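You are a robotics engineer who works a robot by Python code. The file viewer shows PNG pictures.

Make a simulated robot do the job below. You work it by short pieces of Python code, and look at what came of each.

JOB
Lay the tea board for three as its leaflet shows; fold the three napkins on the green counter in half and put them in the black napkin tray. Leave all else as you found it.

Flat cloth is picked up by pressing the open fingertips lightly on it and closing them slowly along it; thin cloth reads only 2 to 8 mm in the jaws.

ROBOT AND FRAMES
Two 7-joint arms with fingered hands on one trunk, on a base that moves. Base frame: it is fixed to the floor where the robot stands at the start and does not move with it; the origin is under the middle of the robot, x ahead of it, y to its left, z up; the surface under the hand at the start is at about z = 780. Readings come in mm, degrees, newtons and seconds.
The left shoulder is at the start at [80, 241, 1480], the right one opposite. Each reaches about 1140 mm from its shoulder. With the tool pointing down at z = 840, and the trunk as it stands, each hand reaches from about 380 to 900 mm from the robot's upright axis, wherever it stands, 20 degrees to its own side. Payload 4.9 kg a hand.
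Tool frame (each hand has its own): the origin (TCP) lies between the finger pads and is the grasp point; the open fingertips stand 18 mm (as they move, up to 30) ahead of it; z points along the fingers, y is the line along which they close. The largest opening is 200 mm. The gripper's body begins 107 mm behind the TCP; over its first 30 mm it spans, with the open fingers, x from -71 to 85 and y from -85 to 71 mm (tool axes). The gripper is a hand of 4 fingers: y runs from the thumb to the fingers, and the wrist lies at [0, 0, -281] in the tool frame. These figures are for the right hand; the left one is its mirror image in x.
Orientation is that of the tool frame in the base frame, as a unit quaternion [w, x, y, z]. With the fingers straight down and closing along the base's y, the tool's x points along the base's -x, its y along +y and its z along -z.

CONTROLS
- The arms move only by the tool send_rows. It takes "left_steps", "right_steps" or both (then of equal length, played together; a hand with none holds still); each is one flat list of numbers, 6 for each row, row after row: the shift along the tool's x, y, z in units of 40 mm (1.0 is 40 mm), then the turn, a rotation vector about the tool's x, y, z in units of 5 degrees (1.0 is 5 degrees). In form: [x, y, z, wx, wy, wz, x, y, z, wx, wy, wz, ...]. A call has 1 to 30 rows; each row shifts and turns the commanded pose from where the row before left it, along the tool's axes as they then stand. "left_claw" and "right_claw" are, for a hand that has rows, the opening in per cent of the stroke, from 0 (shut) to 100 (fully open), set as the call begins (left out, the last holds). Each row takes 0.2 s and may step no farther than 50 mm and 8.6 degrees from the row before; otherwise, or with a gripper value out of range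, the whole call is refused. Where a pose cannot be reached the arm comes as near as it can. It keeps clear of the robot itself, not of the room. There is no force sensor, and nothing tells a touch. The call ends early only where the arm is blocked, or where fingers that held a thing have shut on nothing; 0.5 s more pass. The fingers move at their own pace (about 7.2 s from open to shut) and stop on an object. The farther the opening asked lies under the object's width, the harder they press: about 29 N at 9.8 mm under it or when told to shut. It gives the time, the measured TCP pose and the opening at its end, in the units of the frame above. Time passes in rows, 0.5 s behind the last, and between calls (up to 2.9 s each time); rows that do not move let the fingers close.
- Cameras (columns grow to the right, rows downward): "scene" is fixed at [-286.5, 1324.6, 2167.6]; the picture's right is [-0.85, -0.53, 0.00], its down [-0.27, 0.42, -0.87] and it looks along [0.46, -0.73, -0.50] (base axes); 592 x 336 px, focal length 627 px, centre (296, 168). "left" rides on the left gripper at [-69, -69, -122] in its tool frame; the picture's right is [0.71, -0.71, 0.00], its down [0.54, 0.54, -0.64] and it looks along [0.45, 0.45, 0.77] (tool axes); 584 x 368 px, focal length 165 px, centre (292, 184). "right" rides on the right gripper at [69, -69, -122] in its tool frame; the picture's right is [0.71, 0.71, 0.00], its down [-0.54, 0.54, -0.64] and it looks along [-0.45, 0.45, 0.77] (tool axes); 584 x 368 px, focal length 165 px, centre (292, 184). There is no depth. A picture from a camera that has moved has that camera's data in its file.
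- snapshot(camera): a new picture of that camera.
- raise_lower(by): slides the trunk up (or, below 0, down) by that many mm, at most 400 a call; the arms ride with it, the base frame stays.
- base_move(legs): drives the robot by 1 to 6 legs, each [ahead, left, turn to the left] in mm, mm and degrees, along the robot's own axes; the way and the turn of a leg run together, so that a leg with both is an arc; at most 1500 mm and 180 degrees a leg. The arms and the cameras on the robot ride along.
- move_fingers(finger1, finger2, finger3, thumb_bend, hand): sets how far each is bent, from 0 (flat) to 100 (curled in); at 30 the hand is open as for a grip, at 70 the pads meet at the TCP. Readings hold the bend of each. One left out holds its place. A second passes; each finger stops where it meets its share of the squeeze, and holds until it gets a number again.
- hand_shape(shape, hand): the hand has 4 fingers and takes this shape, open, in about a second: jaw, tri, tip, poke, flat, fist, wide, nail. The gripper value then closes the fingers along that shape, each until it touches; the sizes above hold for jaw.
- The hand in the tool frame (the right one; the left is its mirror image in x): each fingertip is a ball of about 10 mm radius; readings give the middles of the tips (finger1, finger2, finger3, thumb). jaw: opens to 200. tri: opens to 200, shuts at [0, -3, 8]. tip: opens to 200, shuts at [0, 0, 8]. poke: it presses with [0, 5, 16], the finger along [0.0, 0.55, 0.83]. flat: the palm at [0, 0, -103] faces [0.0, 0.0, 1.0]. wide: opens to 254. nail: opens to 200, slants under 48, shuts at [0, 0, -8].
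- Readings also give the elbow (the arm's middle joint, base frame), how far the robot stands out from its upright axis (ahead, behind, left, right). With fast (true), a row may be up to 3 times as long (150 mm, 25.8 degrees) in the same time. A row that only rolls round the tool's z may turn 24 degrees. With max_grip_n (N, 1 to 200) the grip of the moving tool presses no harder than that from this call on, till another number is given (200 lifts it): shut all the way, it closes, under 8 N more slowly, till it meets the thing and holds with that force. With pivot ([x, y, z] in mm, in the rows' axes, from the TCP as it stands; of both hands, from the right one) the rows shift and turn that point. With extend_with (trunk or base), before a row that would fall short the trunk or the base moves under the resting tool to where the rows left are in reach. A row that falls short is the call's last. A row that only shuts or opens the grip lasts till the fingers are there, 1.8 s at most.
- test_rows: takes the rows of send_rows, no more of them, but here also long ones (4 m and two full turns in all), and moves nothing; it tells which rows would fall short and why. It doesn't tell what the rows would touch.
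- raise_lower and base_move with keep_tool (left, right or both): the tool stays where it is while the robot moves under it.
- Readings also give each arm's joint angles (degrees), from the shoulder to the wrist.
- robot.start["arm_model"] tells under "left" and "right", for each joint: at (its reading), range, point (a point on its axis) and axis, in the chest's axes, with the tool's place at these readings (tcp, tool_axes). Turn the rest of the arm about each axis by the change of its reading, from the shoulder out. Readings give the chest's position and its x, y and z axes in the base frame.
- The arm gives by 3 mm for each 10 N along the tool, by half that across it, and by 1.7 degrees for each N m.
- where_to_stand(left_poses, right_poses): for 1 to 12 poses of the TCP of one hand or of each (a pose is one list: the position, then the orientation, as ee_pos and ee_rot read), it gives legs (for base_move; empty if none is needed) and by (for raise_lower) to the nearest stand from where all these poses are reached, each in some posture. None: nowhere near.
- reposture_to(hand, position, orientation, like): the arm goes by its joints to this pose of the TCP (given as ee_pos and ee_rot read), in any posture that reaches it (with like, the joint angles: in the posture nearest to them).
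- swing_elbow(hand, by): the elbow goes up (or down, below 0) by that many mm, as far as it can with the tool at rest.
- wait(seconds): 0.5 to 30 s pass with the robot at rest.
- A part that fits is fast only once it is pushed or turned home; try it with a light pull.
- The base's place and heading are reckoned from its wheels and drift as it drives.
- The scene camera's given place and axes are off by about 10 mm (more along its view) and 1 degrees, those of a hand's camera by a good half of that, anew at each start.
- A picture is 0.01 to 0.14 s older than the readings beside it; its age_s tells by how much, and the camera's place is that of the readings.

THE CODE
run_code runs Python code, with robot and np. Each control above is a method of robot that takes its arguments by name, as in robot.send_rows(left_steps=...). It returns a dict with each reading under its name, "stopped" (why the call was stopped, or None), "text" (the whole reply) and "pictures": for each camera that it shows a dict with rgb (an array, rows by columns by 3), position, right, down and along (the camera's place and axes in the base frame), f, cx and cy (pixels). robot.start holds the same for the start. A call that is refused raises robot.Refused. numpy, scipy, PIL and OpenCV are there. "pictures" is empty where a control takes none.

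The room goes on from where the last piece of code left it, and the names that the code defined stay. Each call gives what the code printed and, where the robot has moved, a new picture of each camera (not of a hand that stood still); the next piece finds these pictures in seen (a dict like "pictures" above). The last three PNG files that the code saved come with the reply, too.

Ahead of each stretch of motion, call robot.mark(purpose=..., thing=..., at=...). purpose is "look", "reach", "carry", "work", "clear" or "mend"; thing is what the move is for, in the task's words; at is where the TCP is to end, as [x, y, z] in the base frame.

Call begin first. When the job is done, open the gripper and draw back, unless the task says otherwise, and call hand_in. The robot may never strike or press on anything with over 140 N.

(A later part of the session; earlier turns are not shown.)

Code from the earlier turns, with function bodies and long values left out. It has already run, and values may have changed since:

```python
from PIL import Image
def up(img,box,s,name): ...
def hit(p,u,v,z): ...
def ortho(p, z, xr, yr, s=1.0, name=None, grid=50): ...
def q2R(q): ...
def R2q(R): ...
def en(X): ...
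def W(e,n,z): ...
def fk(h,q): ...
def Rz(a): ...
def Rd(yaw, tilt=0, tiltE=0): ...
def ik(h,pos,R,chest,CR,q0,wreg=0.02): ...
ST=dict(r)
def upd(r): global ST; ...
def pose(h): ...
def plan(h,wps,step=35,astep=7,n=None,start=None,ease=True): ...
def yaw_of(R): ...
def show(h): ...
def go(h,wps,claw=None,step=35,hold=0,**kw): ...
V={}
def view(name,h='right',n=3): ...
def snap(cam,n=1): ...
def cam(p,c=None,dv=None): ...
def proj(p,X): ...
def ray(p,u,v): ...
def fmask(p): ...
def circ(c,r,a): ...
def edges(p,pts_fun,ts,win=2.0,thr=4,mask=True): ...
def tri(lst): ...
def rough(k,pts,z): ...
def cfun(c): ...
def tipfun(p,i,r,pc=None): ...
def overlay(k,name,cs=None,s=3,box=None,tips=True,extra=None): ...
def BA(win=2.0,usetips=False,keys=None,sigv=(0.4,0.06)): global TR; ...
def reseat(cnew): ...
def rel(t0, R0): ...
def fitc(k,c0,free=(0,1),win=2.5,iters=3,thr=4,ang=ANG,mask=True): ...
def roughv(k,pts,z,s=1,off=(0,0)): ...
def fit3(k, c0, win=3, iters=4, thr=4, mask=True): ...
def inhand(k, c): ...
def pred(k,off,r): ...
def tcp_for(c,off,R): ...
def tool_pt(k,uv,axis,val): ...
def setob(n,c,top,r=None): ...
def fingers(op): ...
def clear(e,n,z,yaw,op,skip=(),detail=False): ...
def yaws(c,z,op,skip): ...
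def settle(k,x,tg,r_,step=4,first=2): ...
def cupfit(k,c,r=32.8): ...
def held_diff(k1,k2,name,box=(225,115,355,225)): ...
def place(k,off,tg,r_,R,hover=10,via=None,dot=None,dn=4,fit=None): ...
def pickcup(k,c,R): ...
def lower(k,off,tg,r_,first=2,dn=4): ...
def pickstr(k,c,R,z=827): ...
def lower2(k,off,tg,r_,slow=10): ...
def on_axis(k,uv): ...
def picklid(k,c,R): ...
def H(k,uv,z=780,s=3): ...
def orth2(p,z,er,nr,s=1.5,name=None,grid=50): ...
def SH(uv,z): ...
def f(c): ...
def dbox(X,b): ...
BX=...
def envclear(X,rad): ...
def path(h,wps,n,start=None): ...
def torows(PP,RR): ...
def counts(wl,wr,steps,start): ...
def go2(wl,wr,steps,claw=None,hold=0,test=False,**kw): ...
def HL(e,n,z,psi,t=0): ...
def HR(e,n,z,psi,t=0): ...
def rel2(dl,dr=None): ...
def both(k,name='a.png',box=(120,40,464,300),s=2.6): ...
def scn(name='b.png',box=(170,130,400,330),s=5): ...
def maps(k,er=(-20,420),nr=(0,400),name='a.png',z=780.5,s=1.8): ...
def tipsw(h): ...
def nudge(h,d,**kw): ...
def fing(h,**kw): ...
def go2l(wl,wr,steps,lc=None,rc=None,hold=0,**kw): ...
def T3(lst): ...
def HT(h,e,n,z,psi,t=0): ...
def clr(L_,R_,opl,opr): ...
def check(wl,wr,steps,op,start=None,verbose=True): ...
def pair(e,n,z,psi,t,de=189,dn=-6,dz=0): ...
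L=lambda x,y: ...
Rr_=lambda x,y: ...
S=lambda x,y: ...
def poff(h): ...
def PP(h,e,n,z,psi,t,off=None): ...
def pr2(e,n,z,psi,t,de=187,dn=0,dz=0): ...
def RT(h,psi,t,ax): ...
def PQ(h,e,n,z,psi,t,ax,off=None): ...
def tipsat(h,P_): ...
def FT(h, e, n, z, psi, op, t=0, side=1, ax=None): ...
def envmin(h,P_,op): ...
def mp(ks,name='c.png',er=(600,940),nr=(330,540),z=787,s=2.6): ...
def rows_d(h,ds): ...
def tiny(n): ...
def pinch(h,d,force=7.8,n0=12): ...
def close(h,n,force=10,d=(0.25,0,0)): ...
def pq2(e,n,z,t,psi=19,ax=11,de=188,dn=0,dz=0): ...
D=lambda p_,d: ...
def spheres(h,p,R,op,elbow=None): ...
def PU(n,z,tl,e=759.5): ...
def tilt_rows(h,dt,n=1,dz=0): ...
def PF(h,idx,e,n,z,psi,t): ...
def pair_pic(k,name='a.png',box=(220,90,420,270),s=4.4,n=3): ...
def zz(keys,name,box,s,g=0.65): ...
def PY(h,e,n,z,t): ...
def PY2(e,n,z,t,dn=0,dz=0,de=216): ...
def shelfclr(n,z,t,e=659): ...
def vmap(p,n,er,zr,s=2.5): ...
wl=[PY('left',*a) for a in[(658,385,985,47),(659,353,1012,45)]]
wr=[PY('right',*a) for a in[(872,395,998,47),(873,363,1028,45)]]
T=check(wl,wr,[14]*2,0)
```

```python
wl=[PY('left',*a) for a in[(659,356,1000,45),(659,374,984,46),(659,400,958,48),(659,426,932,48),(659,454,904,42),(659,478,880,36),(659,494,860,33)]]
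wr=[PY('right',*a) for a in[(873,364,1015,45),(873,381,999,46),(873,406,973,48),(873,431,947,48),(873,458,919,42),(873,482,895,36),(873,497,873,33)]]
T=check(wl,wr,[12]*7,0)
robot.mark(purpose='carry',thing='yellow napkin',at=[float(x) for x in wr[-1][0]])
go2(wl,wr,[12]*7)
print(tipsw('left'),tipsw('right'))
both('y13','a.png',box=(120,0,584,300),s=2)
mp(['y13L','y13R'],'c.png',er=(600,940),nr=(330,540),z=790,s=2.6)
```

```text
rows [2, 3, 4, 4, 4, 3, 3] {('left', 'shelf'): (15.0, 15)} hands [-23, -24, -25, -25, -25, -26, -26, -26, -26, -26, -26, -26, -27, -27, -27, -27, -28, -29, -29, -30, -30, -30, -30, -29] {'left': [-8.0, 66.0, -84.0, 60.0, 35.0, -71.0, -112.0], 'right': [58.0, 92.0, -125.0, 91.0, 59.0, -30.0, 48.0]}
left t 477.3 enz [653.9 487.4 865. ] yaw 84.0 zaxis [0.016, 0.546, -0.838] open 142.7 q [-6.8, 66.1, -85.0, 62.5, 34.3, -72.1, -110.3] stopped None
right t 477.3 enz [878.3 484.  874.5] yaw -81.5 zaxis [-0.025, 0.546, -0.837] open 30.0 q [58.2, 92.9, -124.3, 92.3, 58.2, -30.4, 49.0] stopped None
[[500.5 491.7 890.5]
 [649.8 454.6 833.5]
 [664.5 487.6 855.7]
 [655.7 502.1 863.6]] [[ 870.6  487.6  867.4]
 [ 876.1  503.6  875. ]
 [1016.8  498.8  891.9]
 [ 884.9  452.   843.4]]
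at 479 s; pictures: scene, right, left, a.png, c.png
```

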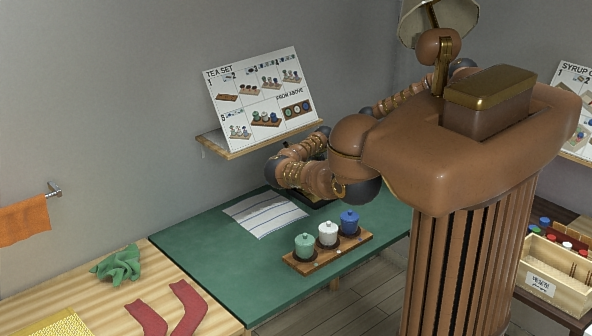

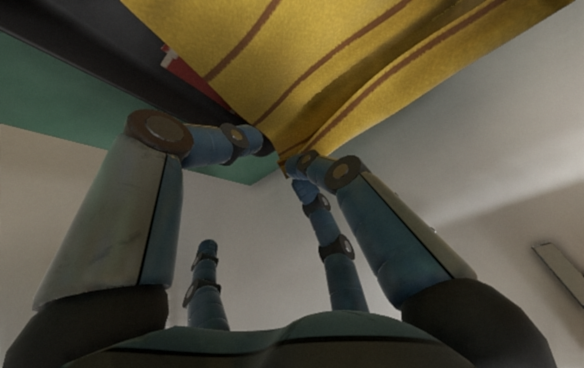

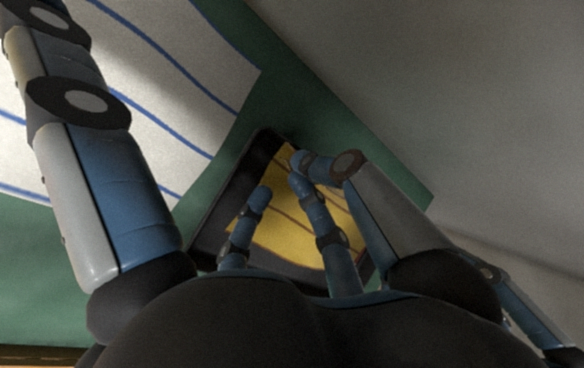

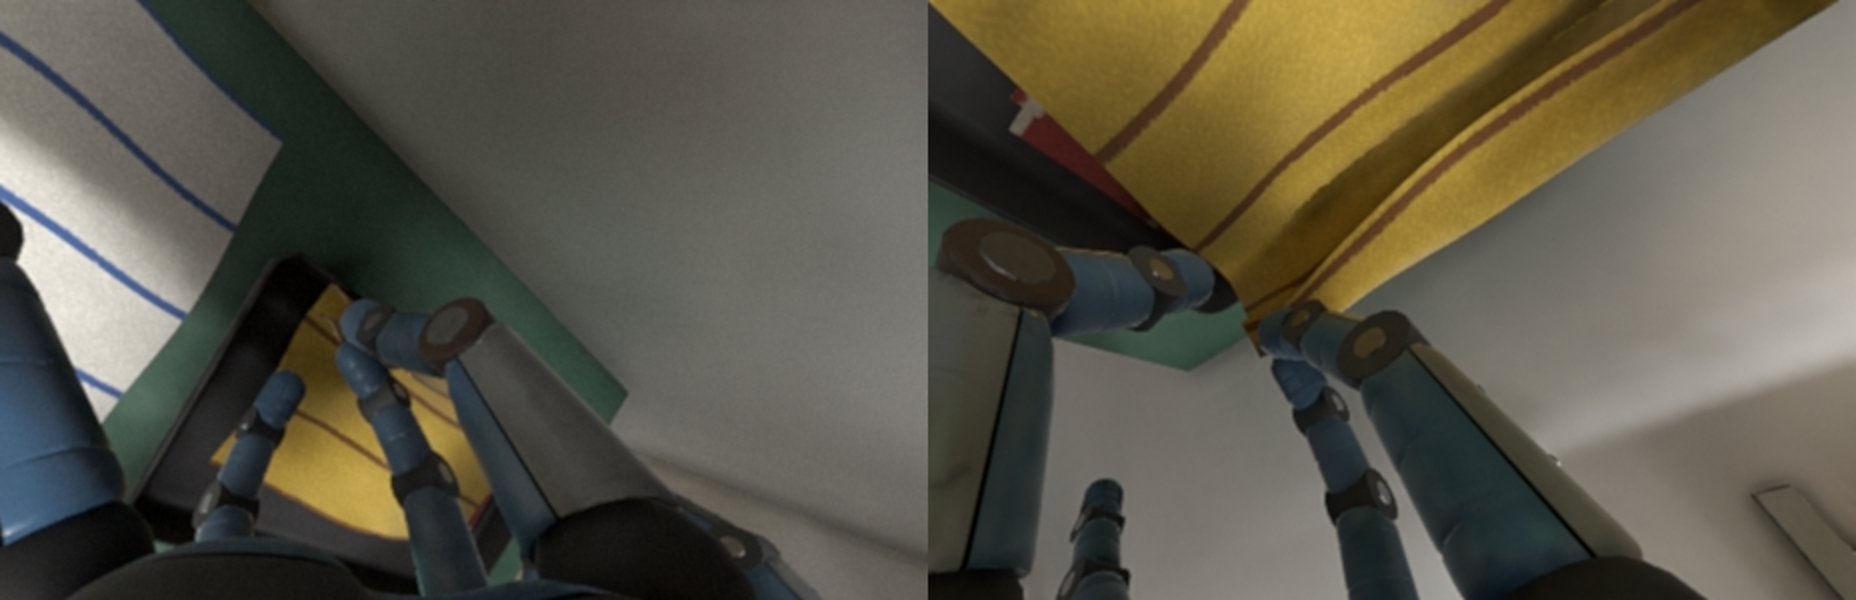

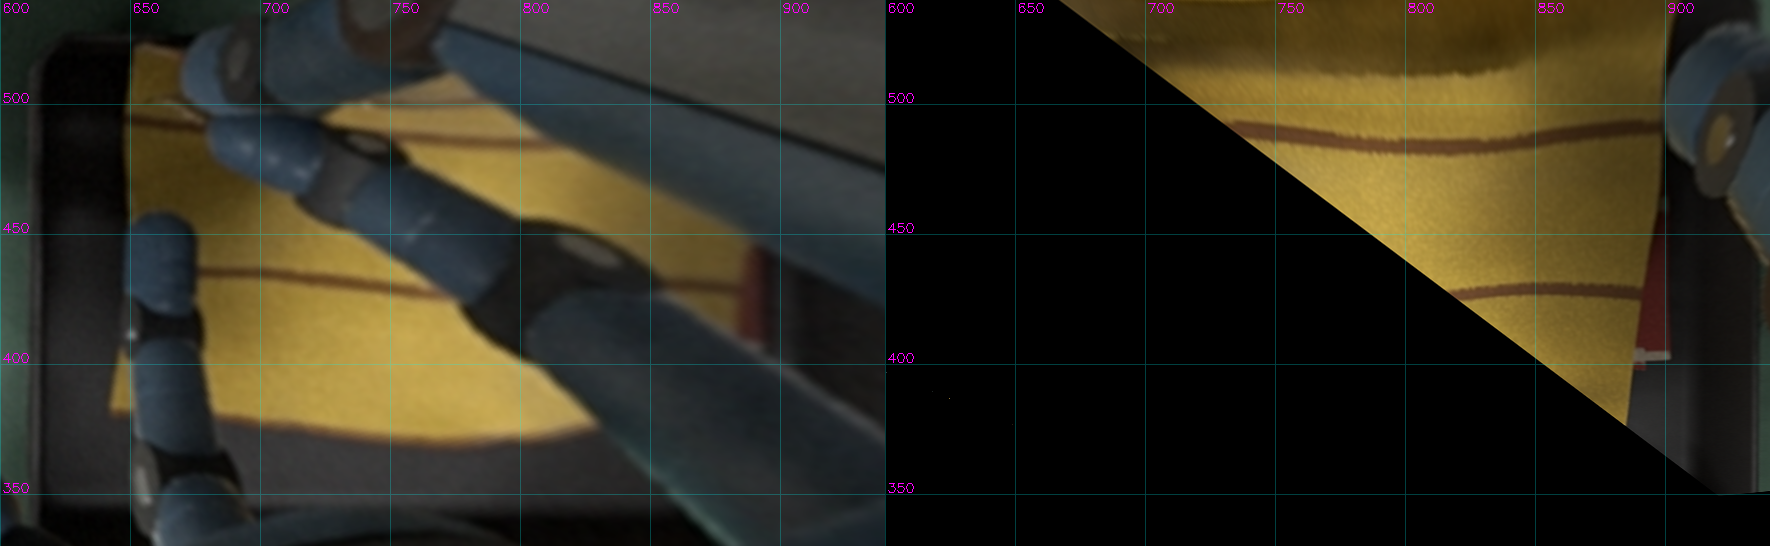

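```python
wl=[PY('left',*a) for a in[(659,471,856,27),(659,446,846,21)]]
wr=[PY('right',*a) for a in[(873,471,864,26),(873,444,850,19)]]
T=check(wl,wr,[9]*2,0)
robot.mark(purpose='work',thing='yellow napkin',at=[float(x) for x in PY('right',873,408,815,8)[0]])
go2(wl,wr,[9]*2)
print(tipsw('left'),tipsw('right'))
both('y14','a.png',box=(120,0,584,300),s=2)
mp(['y14L','y14R'],'c.png',er=(600,940),nr=(330,540),z=792,s=2.6)
```

```text
rows [3, 4] {('left', 'shelf'): (18.4, 3)} hands [-27, -26, -25, -24, -24, -23, -23, -22] {'left': [-8.0, 66.0, -81.0, 61.0, 45.0, -77.0, -116.0], 'right': [56.0, 96.0, -127.0, 90.0, 82.0, -36.0, 32.0]}
left t 480.4 enz [652.9 439.4 851.8] yaw 83.1 zaxis [0.014, 0.352, -0.936] open 142.7 q [-7.0, 65.3, -81.7, 62.1, 44.9, -77.1, -116.1] stopped None
right t 480.4 enz [877.7 432.8 855.6] yaw -81.4 zaxis [-0.021, 0.332, -0.943] open 30.0 q [56.9, 94.0, -124.7, 91.2, 78.9, -38.8, 33.5] stopped None
[[499.6 450.3 876.5]
 [648.4 400.6 828.2]
 [663.4 437.5 842.7]
 [654.7 453.5 847.3]] [[ 870.   434.6  847.8]
 [ 874.9  451.4  852.1]
 [1016.4  450.1  869.2]
 [ 884.5  393.3  833. ]]
at 481 s; pictures: scene, right, left, a.png, c.png
```

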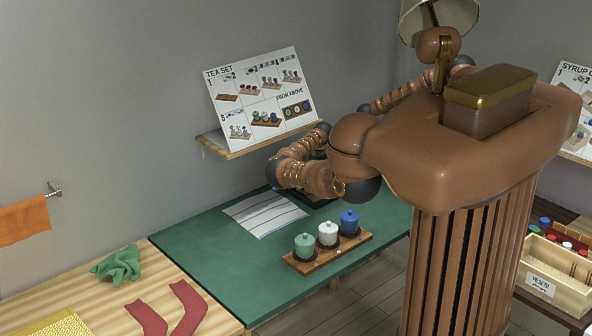

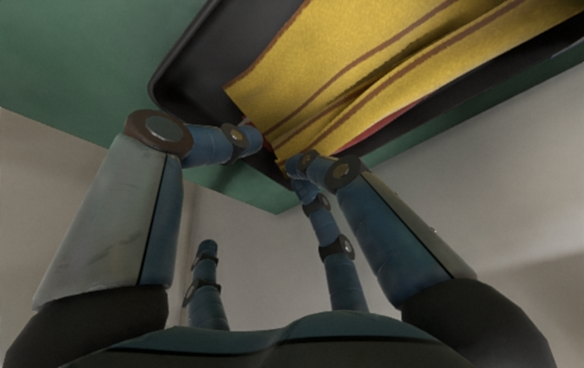

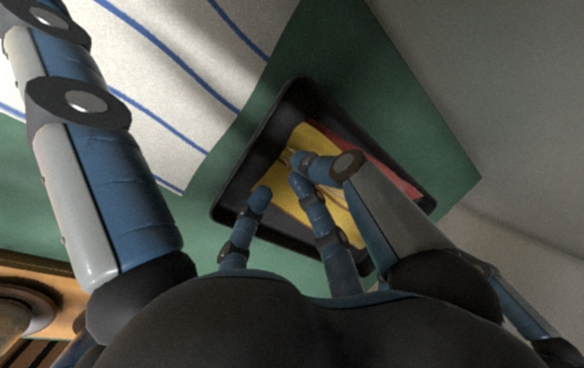

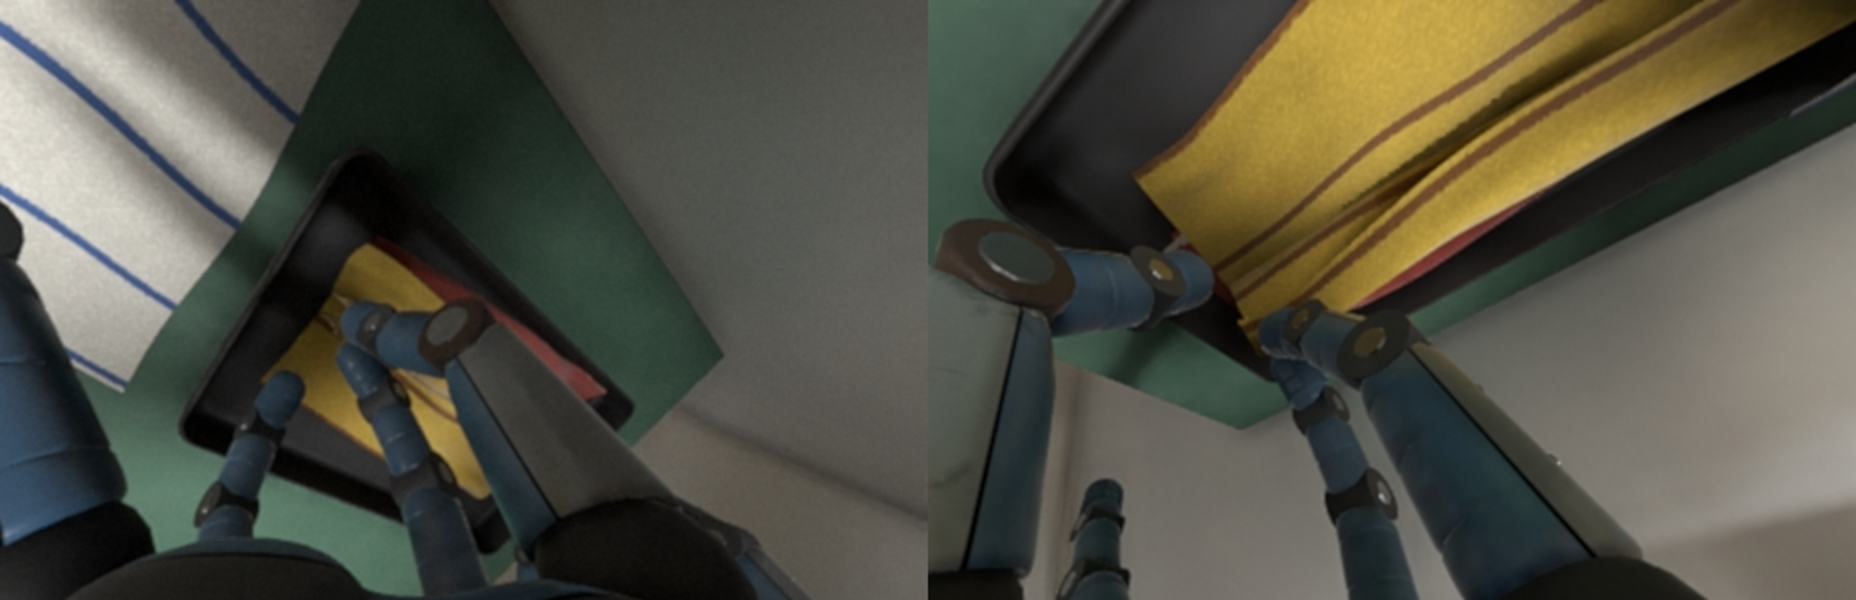

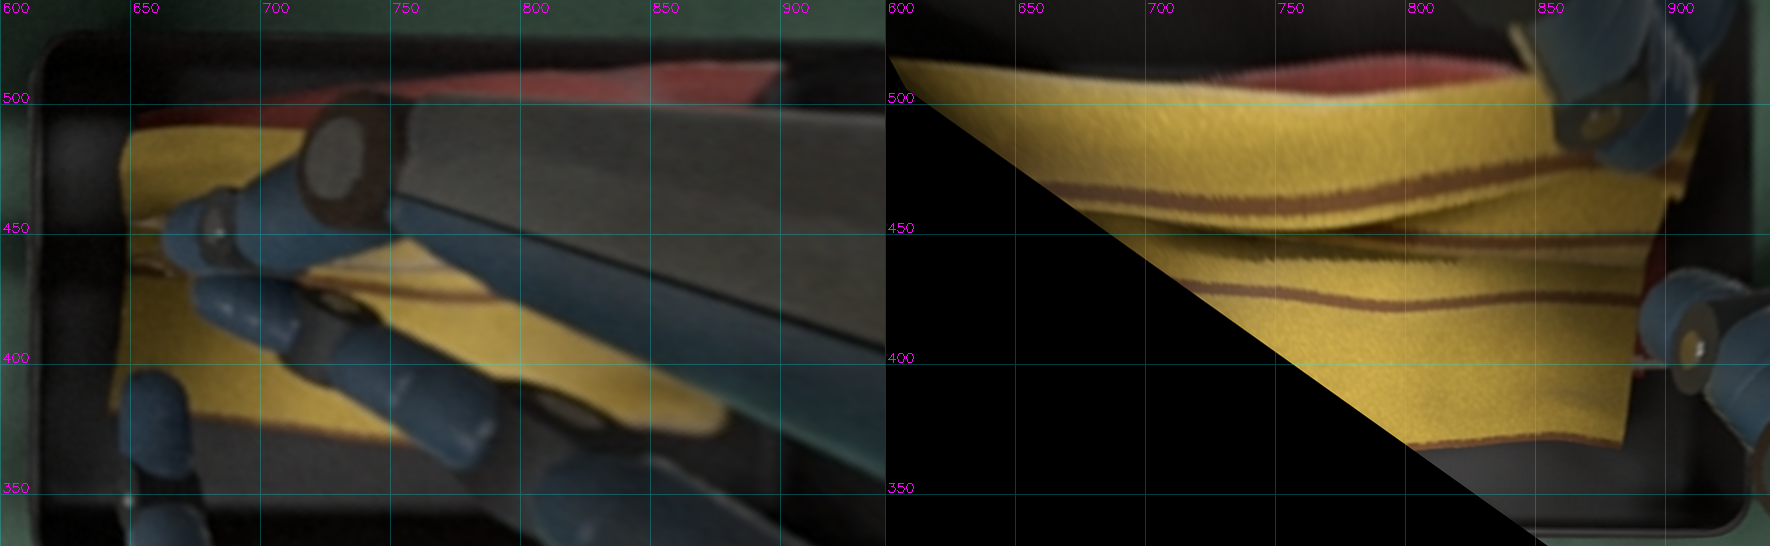

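```python
wl=[PY('left',*a) for a in[(658,424,839,16),(657,408,832,12),(657,411,820,12)]]
wr=[PY('right',*a) for a in[(872,420,842,14),(871,403,834,9),(871,405,821,8)]]
T=check(wl,wr,[9,9,6],([68,0],[68,0]))
robot.mark(purpose='work',thing='yellow napkin',at=[float(x) for x in wr[-1][0]])
go2(wl,wr,[9,9,6])
print(tipsw('left'),tipsw('right'))
both('y15','a.png',box=(120,0,584,300),s=2)
mp(['y15L','y15R'],'c.png',er=(600,940),nr=(330,540),z=792,s=2.6)
```

```text
rows [3, 2, 3] {('left', 'shelf'): (20.0, 0), ('left', 'trL'): (17.3, 8), ('left', 'trN'): (3.1, 8), ('right', 'trN'): (-0.3, 8), ('right', 'trR'): (19.7, 8)} hands [-23, -22, -21, -20, -20, -20, -20, -20, -20] {'left': [-9.0, 64.0, -79.0, 57.0, 52.0, -79.0, -120.0], 'right': [55.0, 92.0, -125.0, 86.0, 90.0, -47.0, 23.0]}
left t 483.4 enz [652.  405.5 827.8] yaw 83.3 zaxis [0.017, 0.206, -0.978] open 142.7 q [-8.1, 63.5, -79.1, 59.3, 51.1, -79.4, -119.6] stopped None
right t 483.4 enz [876.  394.6 827.7] yaw -80.9 zaxis [-0.017, 0.145, -0.989] open 30.0 q [54.7, 92.3, -125.5, 87.6, 89.3, -47.0, 25.2] stopped None
[[498.6 418.8 849.9]
 [647.1 364.4 810.9]
 [662.7 402.3 819.1]
 [653.8 418.7 821.2]] [[ 867.2  394.1  819.9]
 [ 873.1  412.2  820.6]
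 [1014.4  414.9  838.4]
 [ 882.6  352.7  813.5]]
at 483 s; pictures: scene, right, left, a.png, c.png
```

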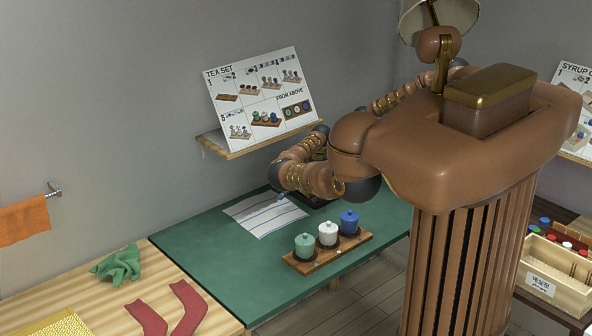

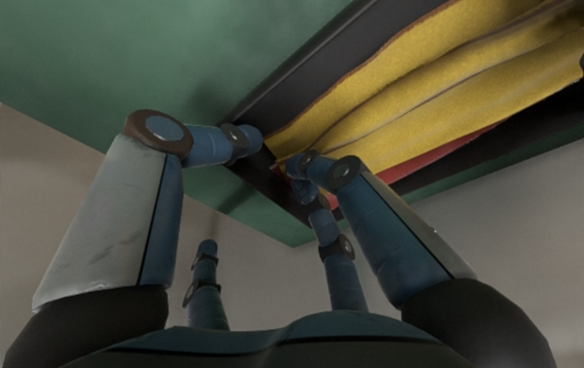

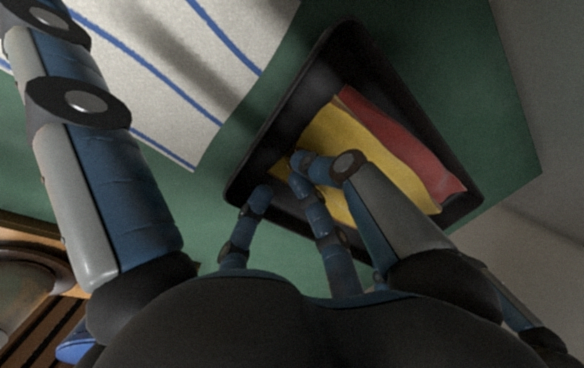

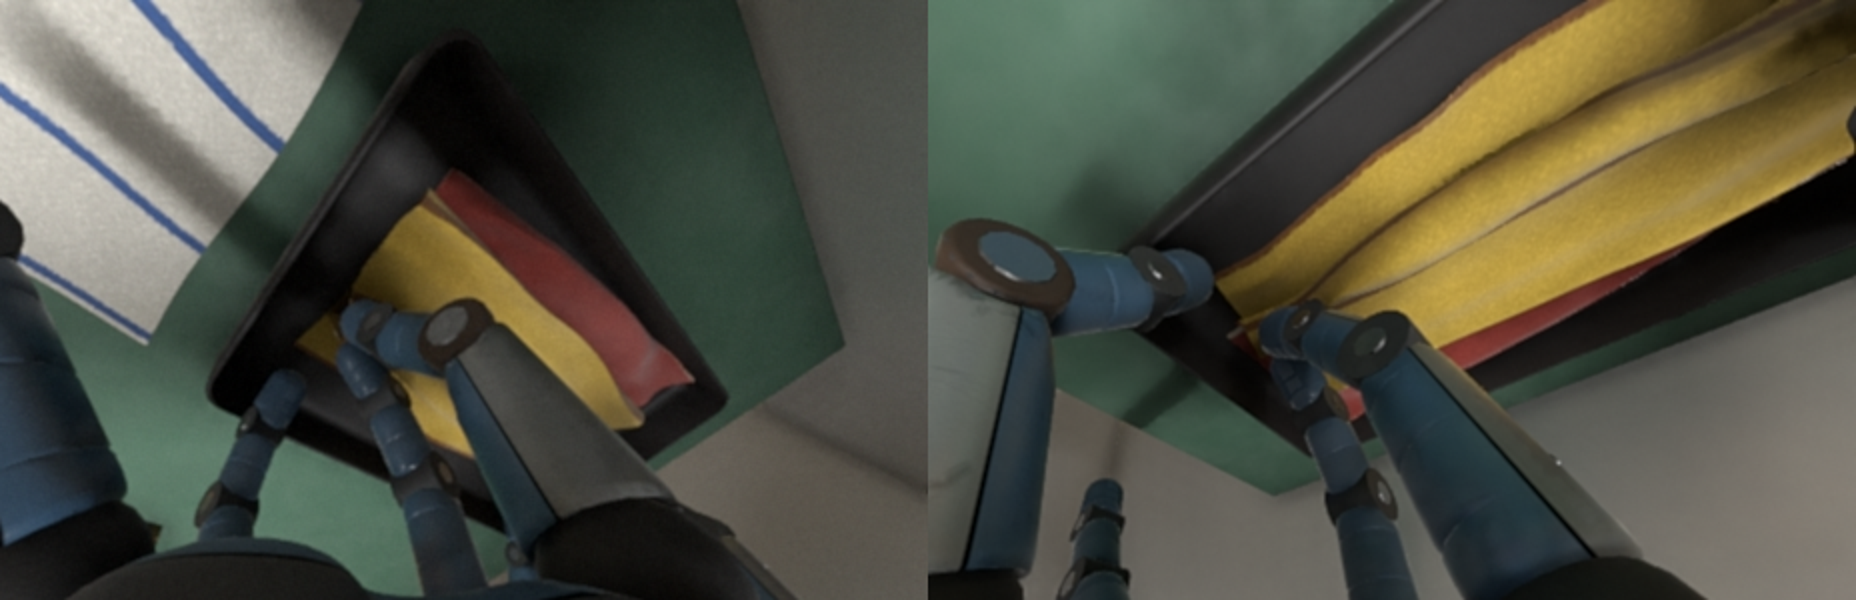

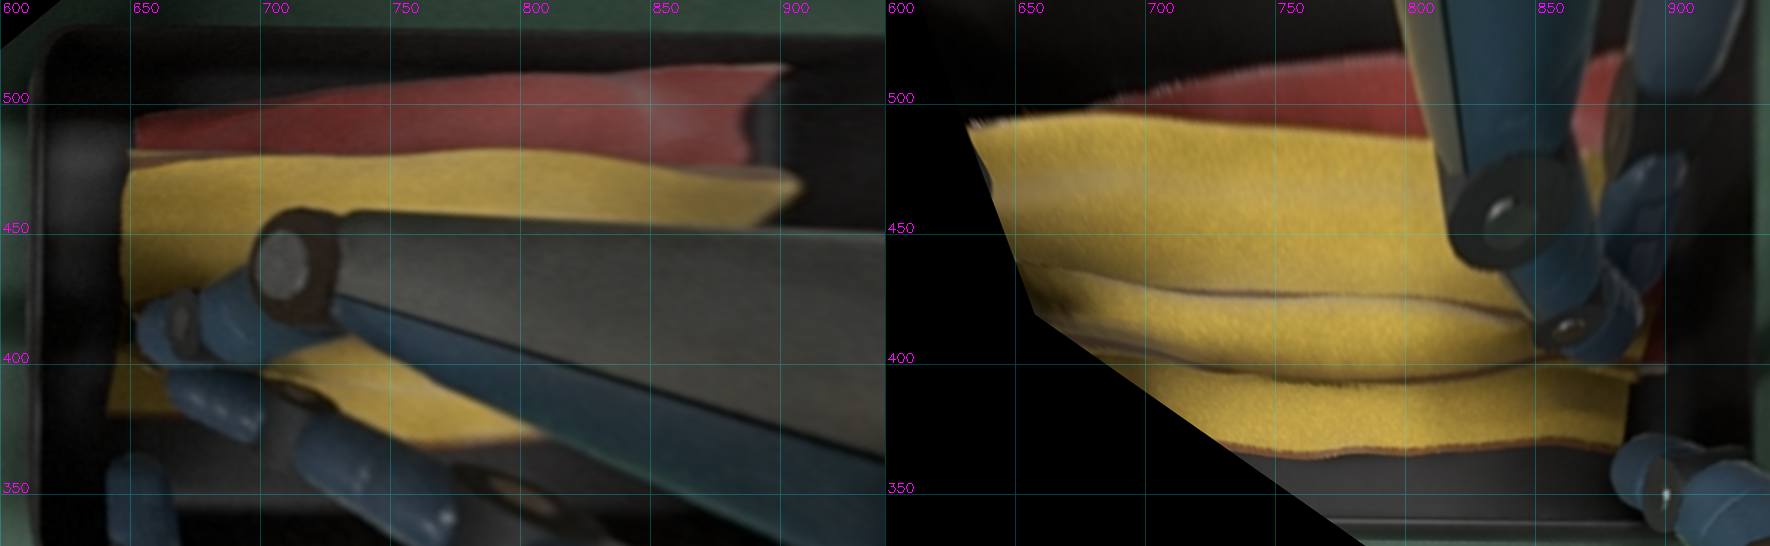

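```python
wl=[PY('left',*a) for a in[(657,422,819,14),(657,436,817,16)]]
wr=[PY('right',*a) for a in[(871,417,819,10),(871,432,816,12)]]
T=check(wl,wr,[6,6],([68,0],[68,0]))
robot.mark(purpose='work',thing='yellow napkin',at=[float(x) for x in wr[-1][0]])
go2(wl,wr,[6,6])
print(tipsw('left'),tipsw('right'))
both('y16','a.png',box=(120,0,584,300),s=2)
mp(['y16L','y16R'],'c.png',er=(600,940),nr=(330,540),z=792,s=2.6)
```

```text
rows [3, 3] {('left', 'shelf'): (17.1, 6), ('left', 'trN'): (3.6, 0), ('left', 'trL'): (15.2, 6), ('right', 'trN'): (-0.9, 0), ('right', 'trR'): (16.8, 6)} hands [-19, -20, -20, -20, -21, -21, -21] {'left': [-10.0, 64.0, -80.0, 55.0, 49.0, -76.0, -121.0], 'right': [54.0, 90.0, -125.0, 84.0, 87.0, -44.0, 25.0]}
left t 485.1 enz [652.6 430.1 822.5] yaw 82.9 zaxis [0.019, 0.267, -0.963] open 142.7 q [-9.0, 63.9, -79.6, 56.7, 48.6, -76.3, -120.2] stopped None
right t 485.1 enz [876.9 421.5 822.2] yaw -80.9 zaxis [-0.023, 0.214, -0.977] open 30.0 q [53.8, 91.6, -125.7, 85.5, 87.4, -43.2, 25.7] stopped None
[[499.3 443.3 845.5]
 [646.6 389.2 802.4]
 [663.2 427.3 813.6]
 [654.5 443.7 816.8]] [[ 868.1  421.6  814.4]
 [ 874.   439.5  816.4]
 [1015.5  441.1  833.5]
 [ 883.5  380.7  805. ]]
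at 486 s; pictures: scene, right, left, a.png, c.png
```

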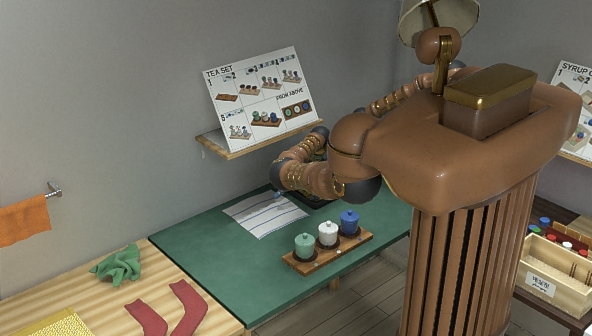

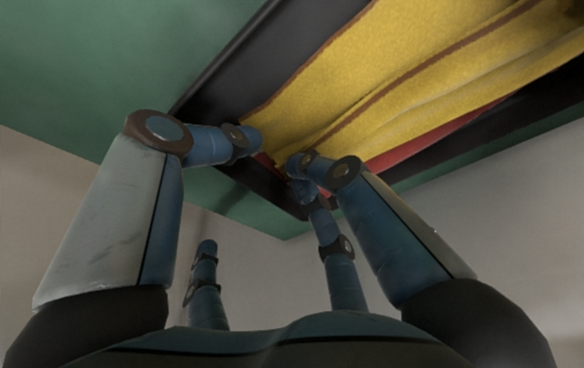

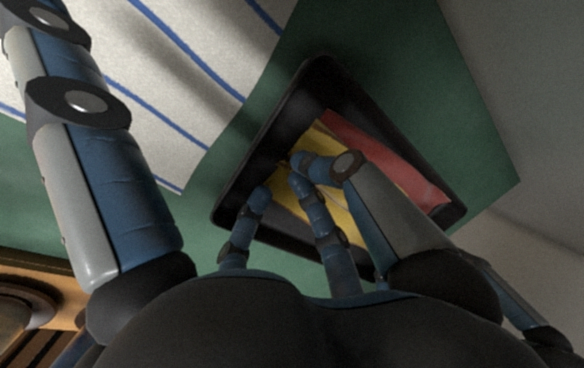

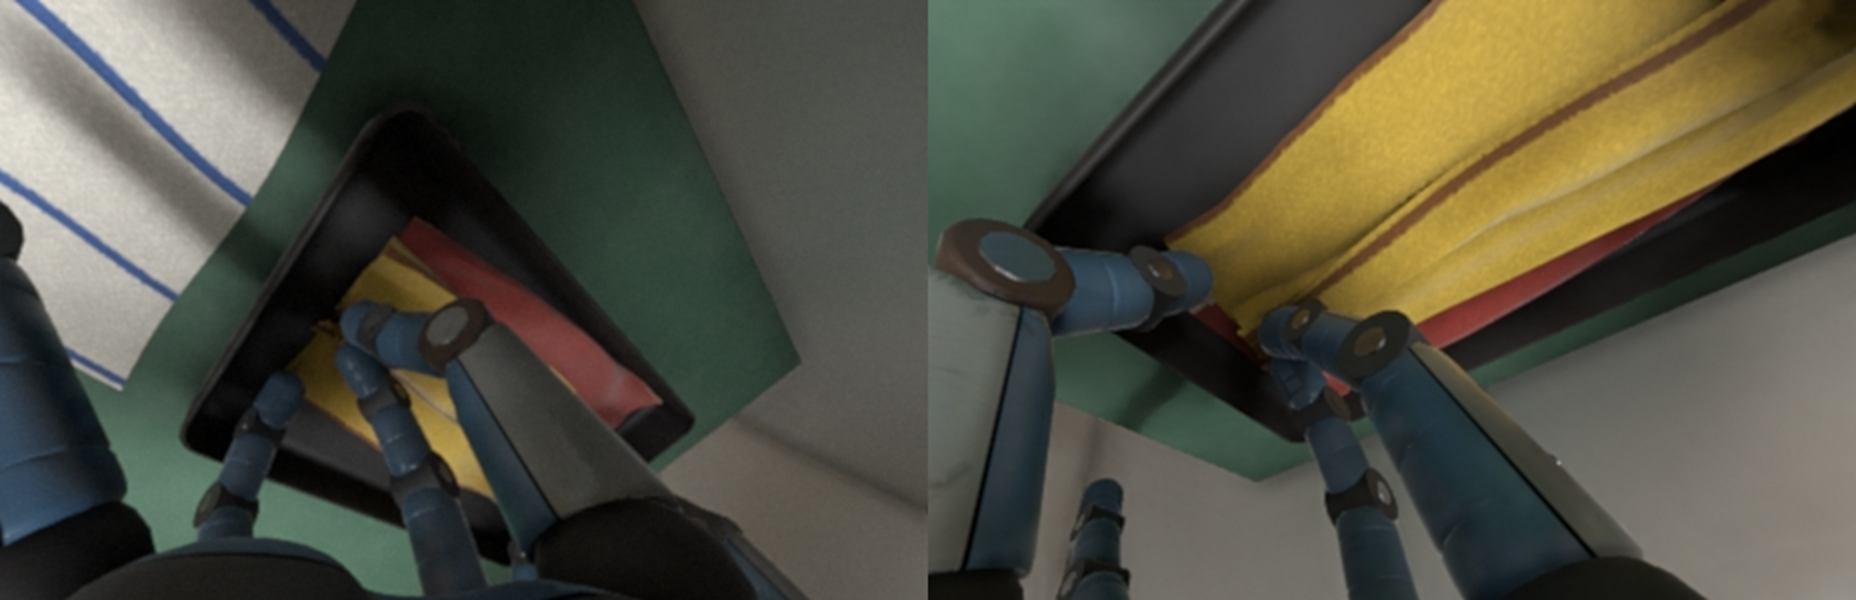

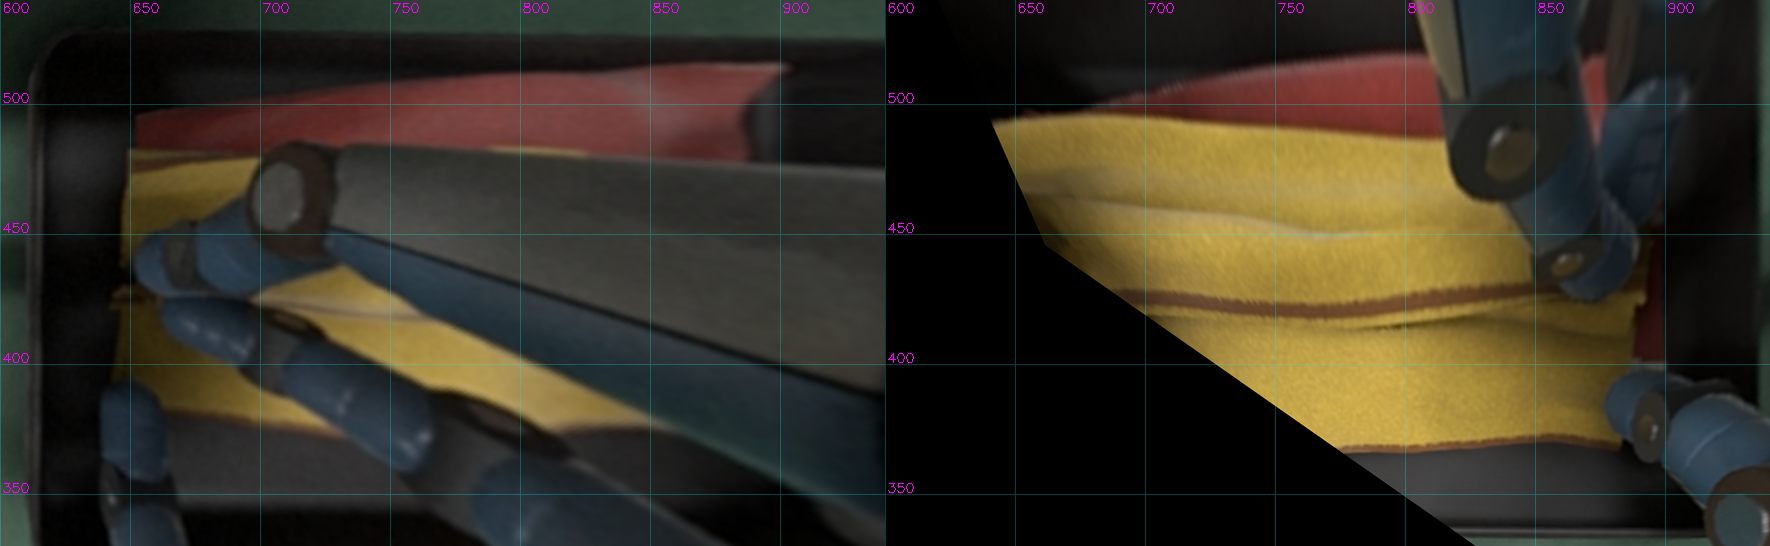

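```python
wl=[PY('left',*a) for a in[(657,428,813,13.5),(657,419,812,12)]]
wr=[PY('right',*a) for a in[(871,424,812,10),(871,413,812,7)]]
T=check(wl,wr,[6,6],([68,0],[68,0]))
robot.mark(purpose='work',thing='yellow napkin',at=[float(x) for x in wr[-1][0]])
go2(wl,wr,[6,6])
print(tipsw('left'),tipsw('right'))
both('y17','a.png',box=(120,0,584,300),s=2)
mp(['y17L','y17R'],'c.png',er=(600,940),nr=(330,540),z=792,s=2.6)
```

```text
rows [2, 2] {('left', 'shelf'): (14.0, 2), ('left', 'trN'): (1.4, 4), ('left', 'trL'): (14.8, 2), ('right', 'trN'): (-1.3, 4), ('right', 'trR'): (16.0, 0)} hands [-22, -21, -21, -21, -21] {'left': [-10.0, 64.0, -78.0, 54.0, 52.0, -78.0, -122.0], 'right': [53.0, 91.0, -125.0, 83.0, 92.0, -48.0, 21.0]}
left t 487.0 enz [651.3 413.2 819.1] yaw 83.0 zaxis [0.014, 0.202, -0.979] open 142.7 q [-9.1, 63.5, -78.4, 56.5, 51.3, -78.4, -121.5] stopped None
right t 487.0 enz [875.7 403.6 820.2] yaw -80.7 zaxis [-0.015, 0.134, -0.991] open 30.4 q [53.4, 91.5, -125.4, 84.9, 90.9, -47.7, 23.3] stopped None
[[498.1 427.7 841.8]
 [645.3 371.  801.9]
 [661.9 409.9 810.4]
 [653.2 426.4 812.4]] [[ 866.9  403.   812.4]
 [ 872.8  421.1  812.9]
 [1014.1  424.4  831. ]
 [ 882.4  361.6  806.4]]
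at 490 s; pictures: scene, right, left, a.png, c.png
```

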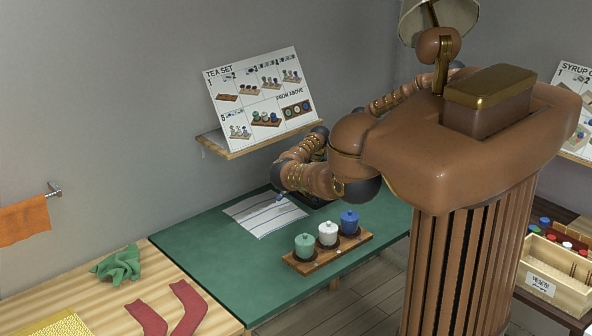

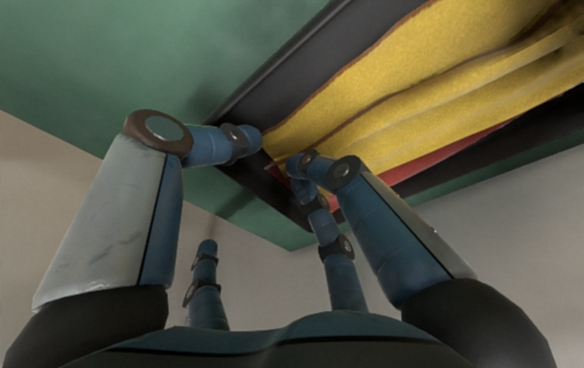

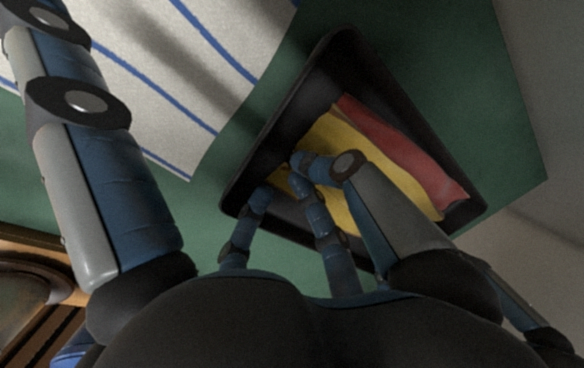

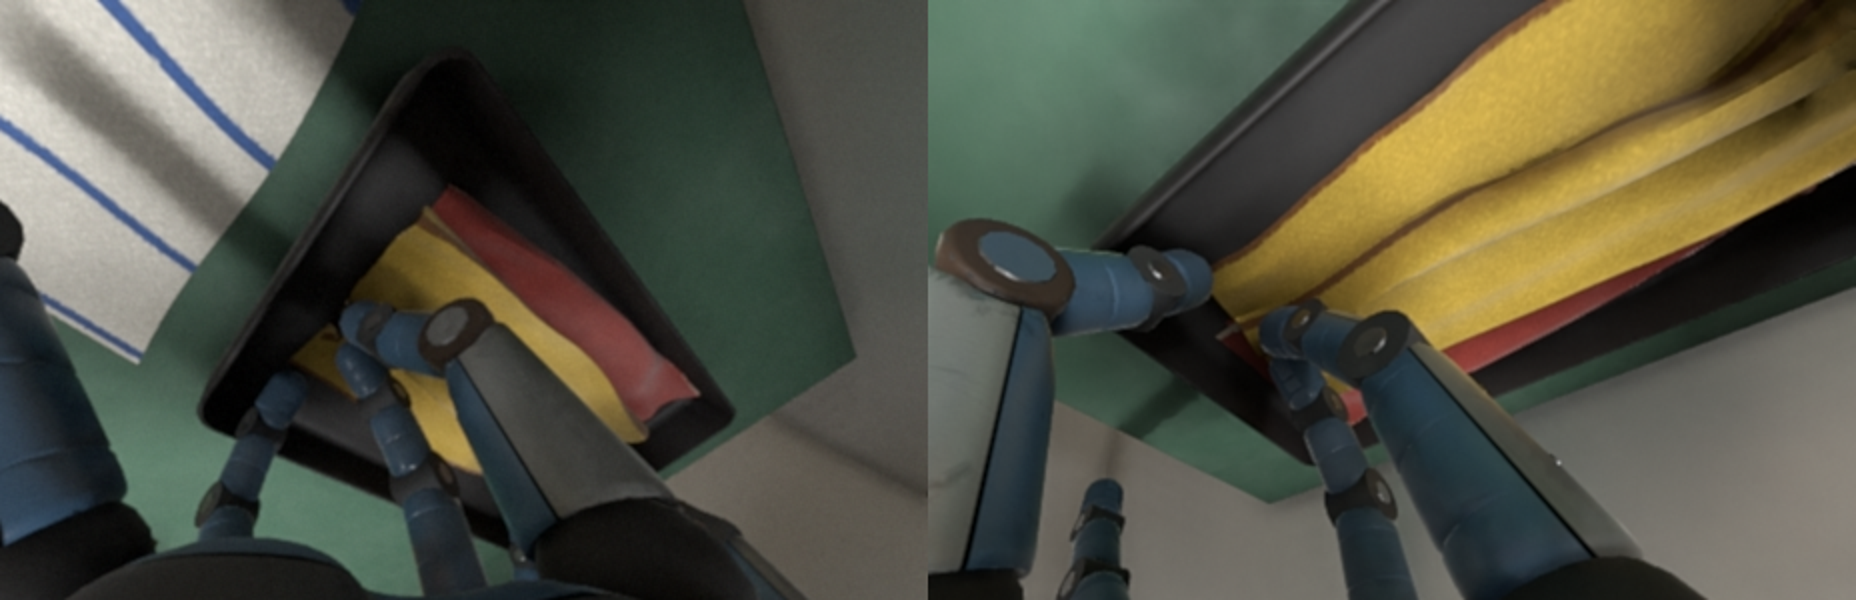

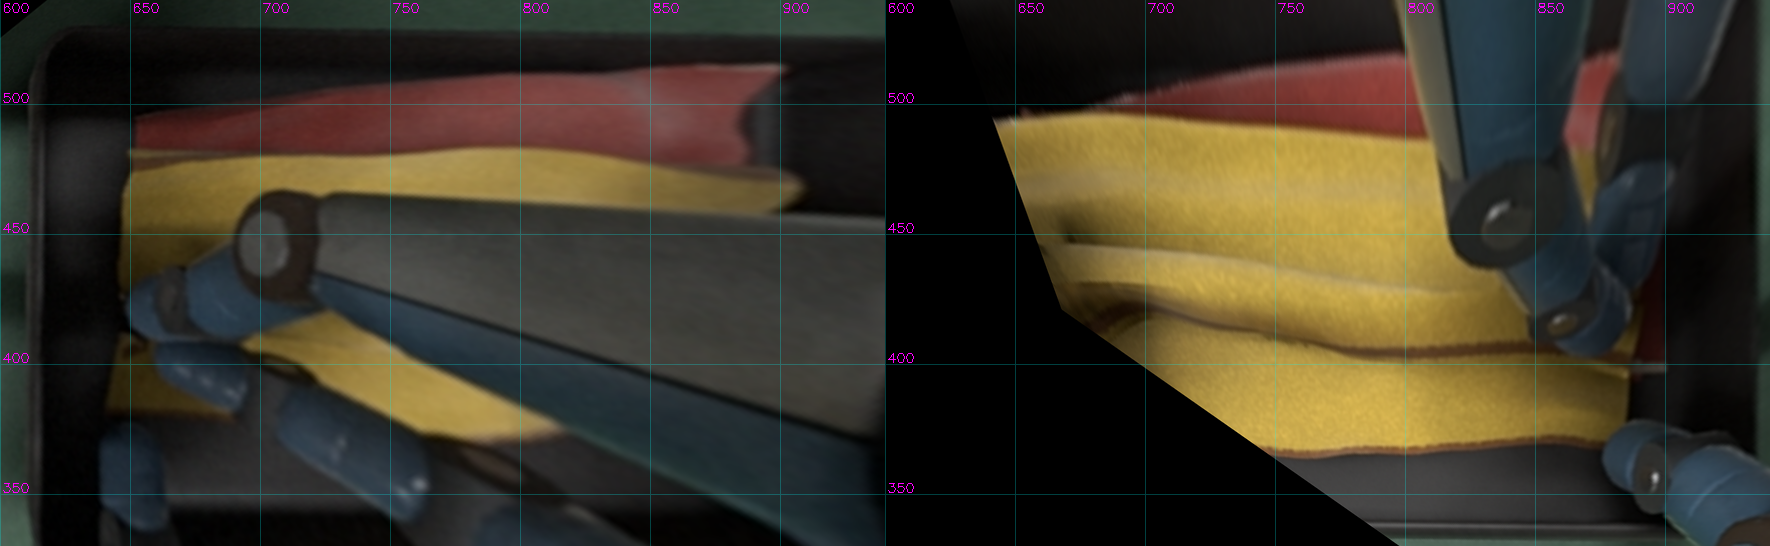

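```python
robot.mark(purpose='clear',thing='yellow napkin',at=[float(x) for x in pose('right')[0]+np.array([0,0,25])])
fing('left',thumb_bend=62); fing('right',finger2=60)
ds=[(0,0,4),(0,-1,8),(0,-2,10),(0,-2,10)]
r=upd(robot.send_rows(left_steps=rows_d('left',ds),right_steps=rows_d('right',ds)))
print(tipsw('left'),tipsw('right'))
both('y18','a.png',box=(120,0,584,300),s=2)
mp(['y18L','y18R'],'c.png',er=(600,940),nr=(330,540),z=792,s=2.6)
```

```text
left [[0.1, 44.9, 7.7], [-0.3, -23.6, 8.0]] [0.0, 56.0, 70.0, 64.0] z 819.1 None
right [[0.6, 26.1, 9.5], [-0.7, -45.1, 8.5]] [70.0, 63.0, 2.0, 56.0] z 819.6 None
[[497.7 422.1 873.7]
 [645.7 365.6 834.4]
 [661.1 408.4 843.1]
 [655.2 437.7 848.9]] [[ 866.3  401.3  844.9]
 [ 869.8  433.6  847.6]
 [1014.9  418.7  862.3]
 [ 884.1  355.4  837. ]]
at 495 s; pictures: scene, right, left, a.png, c.png
```

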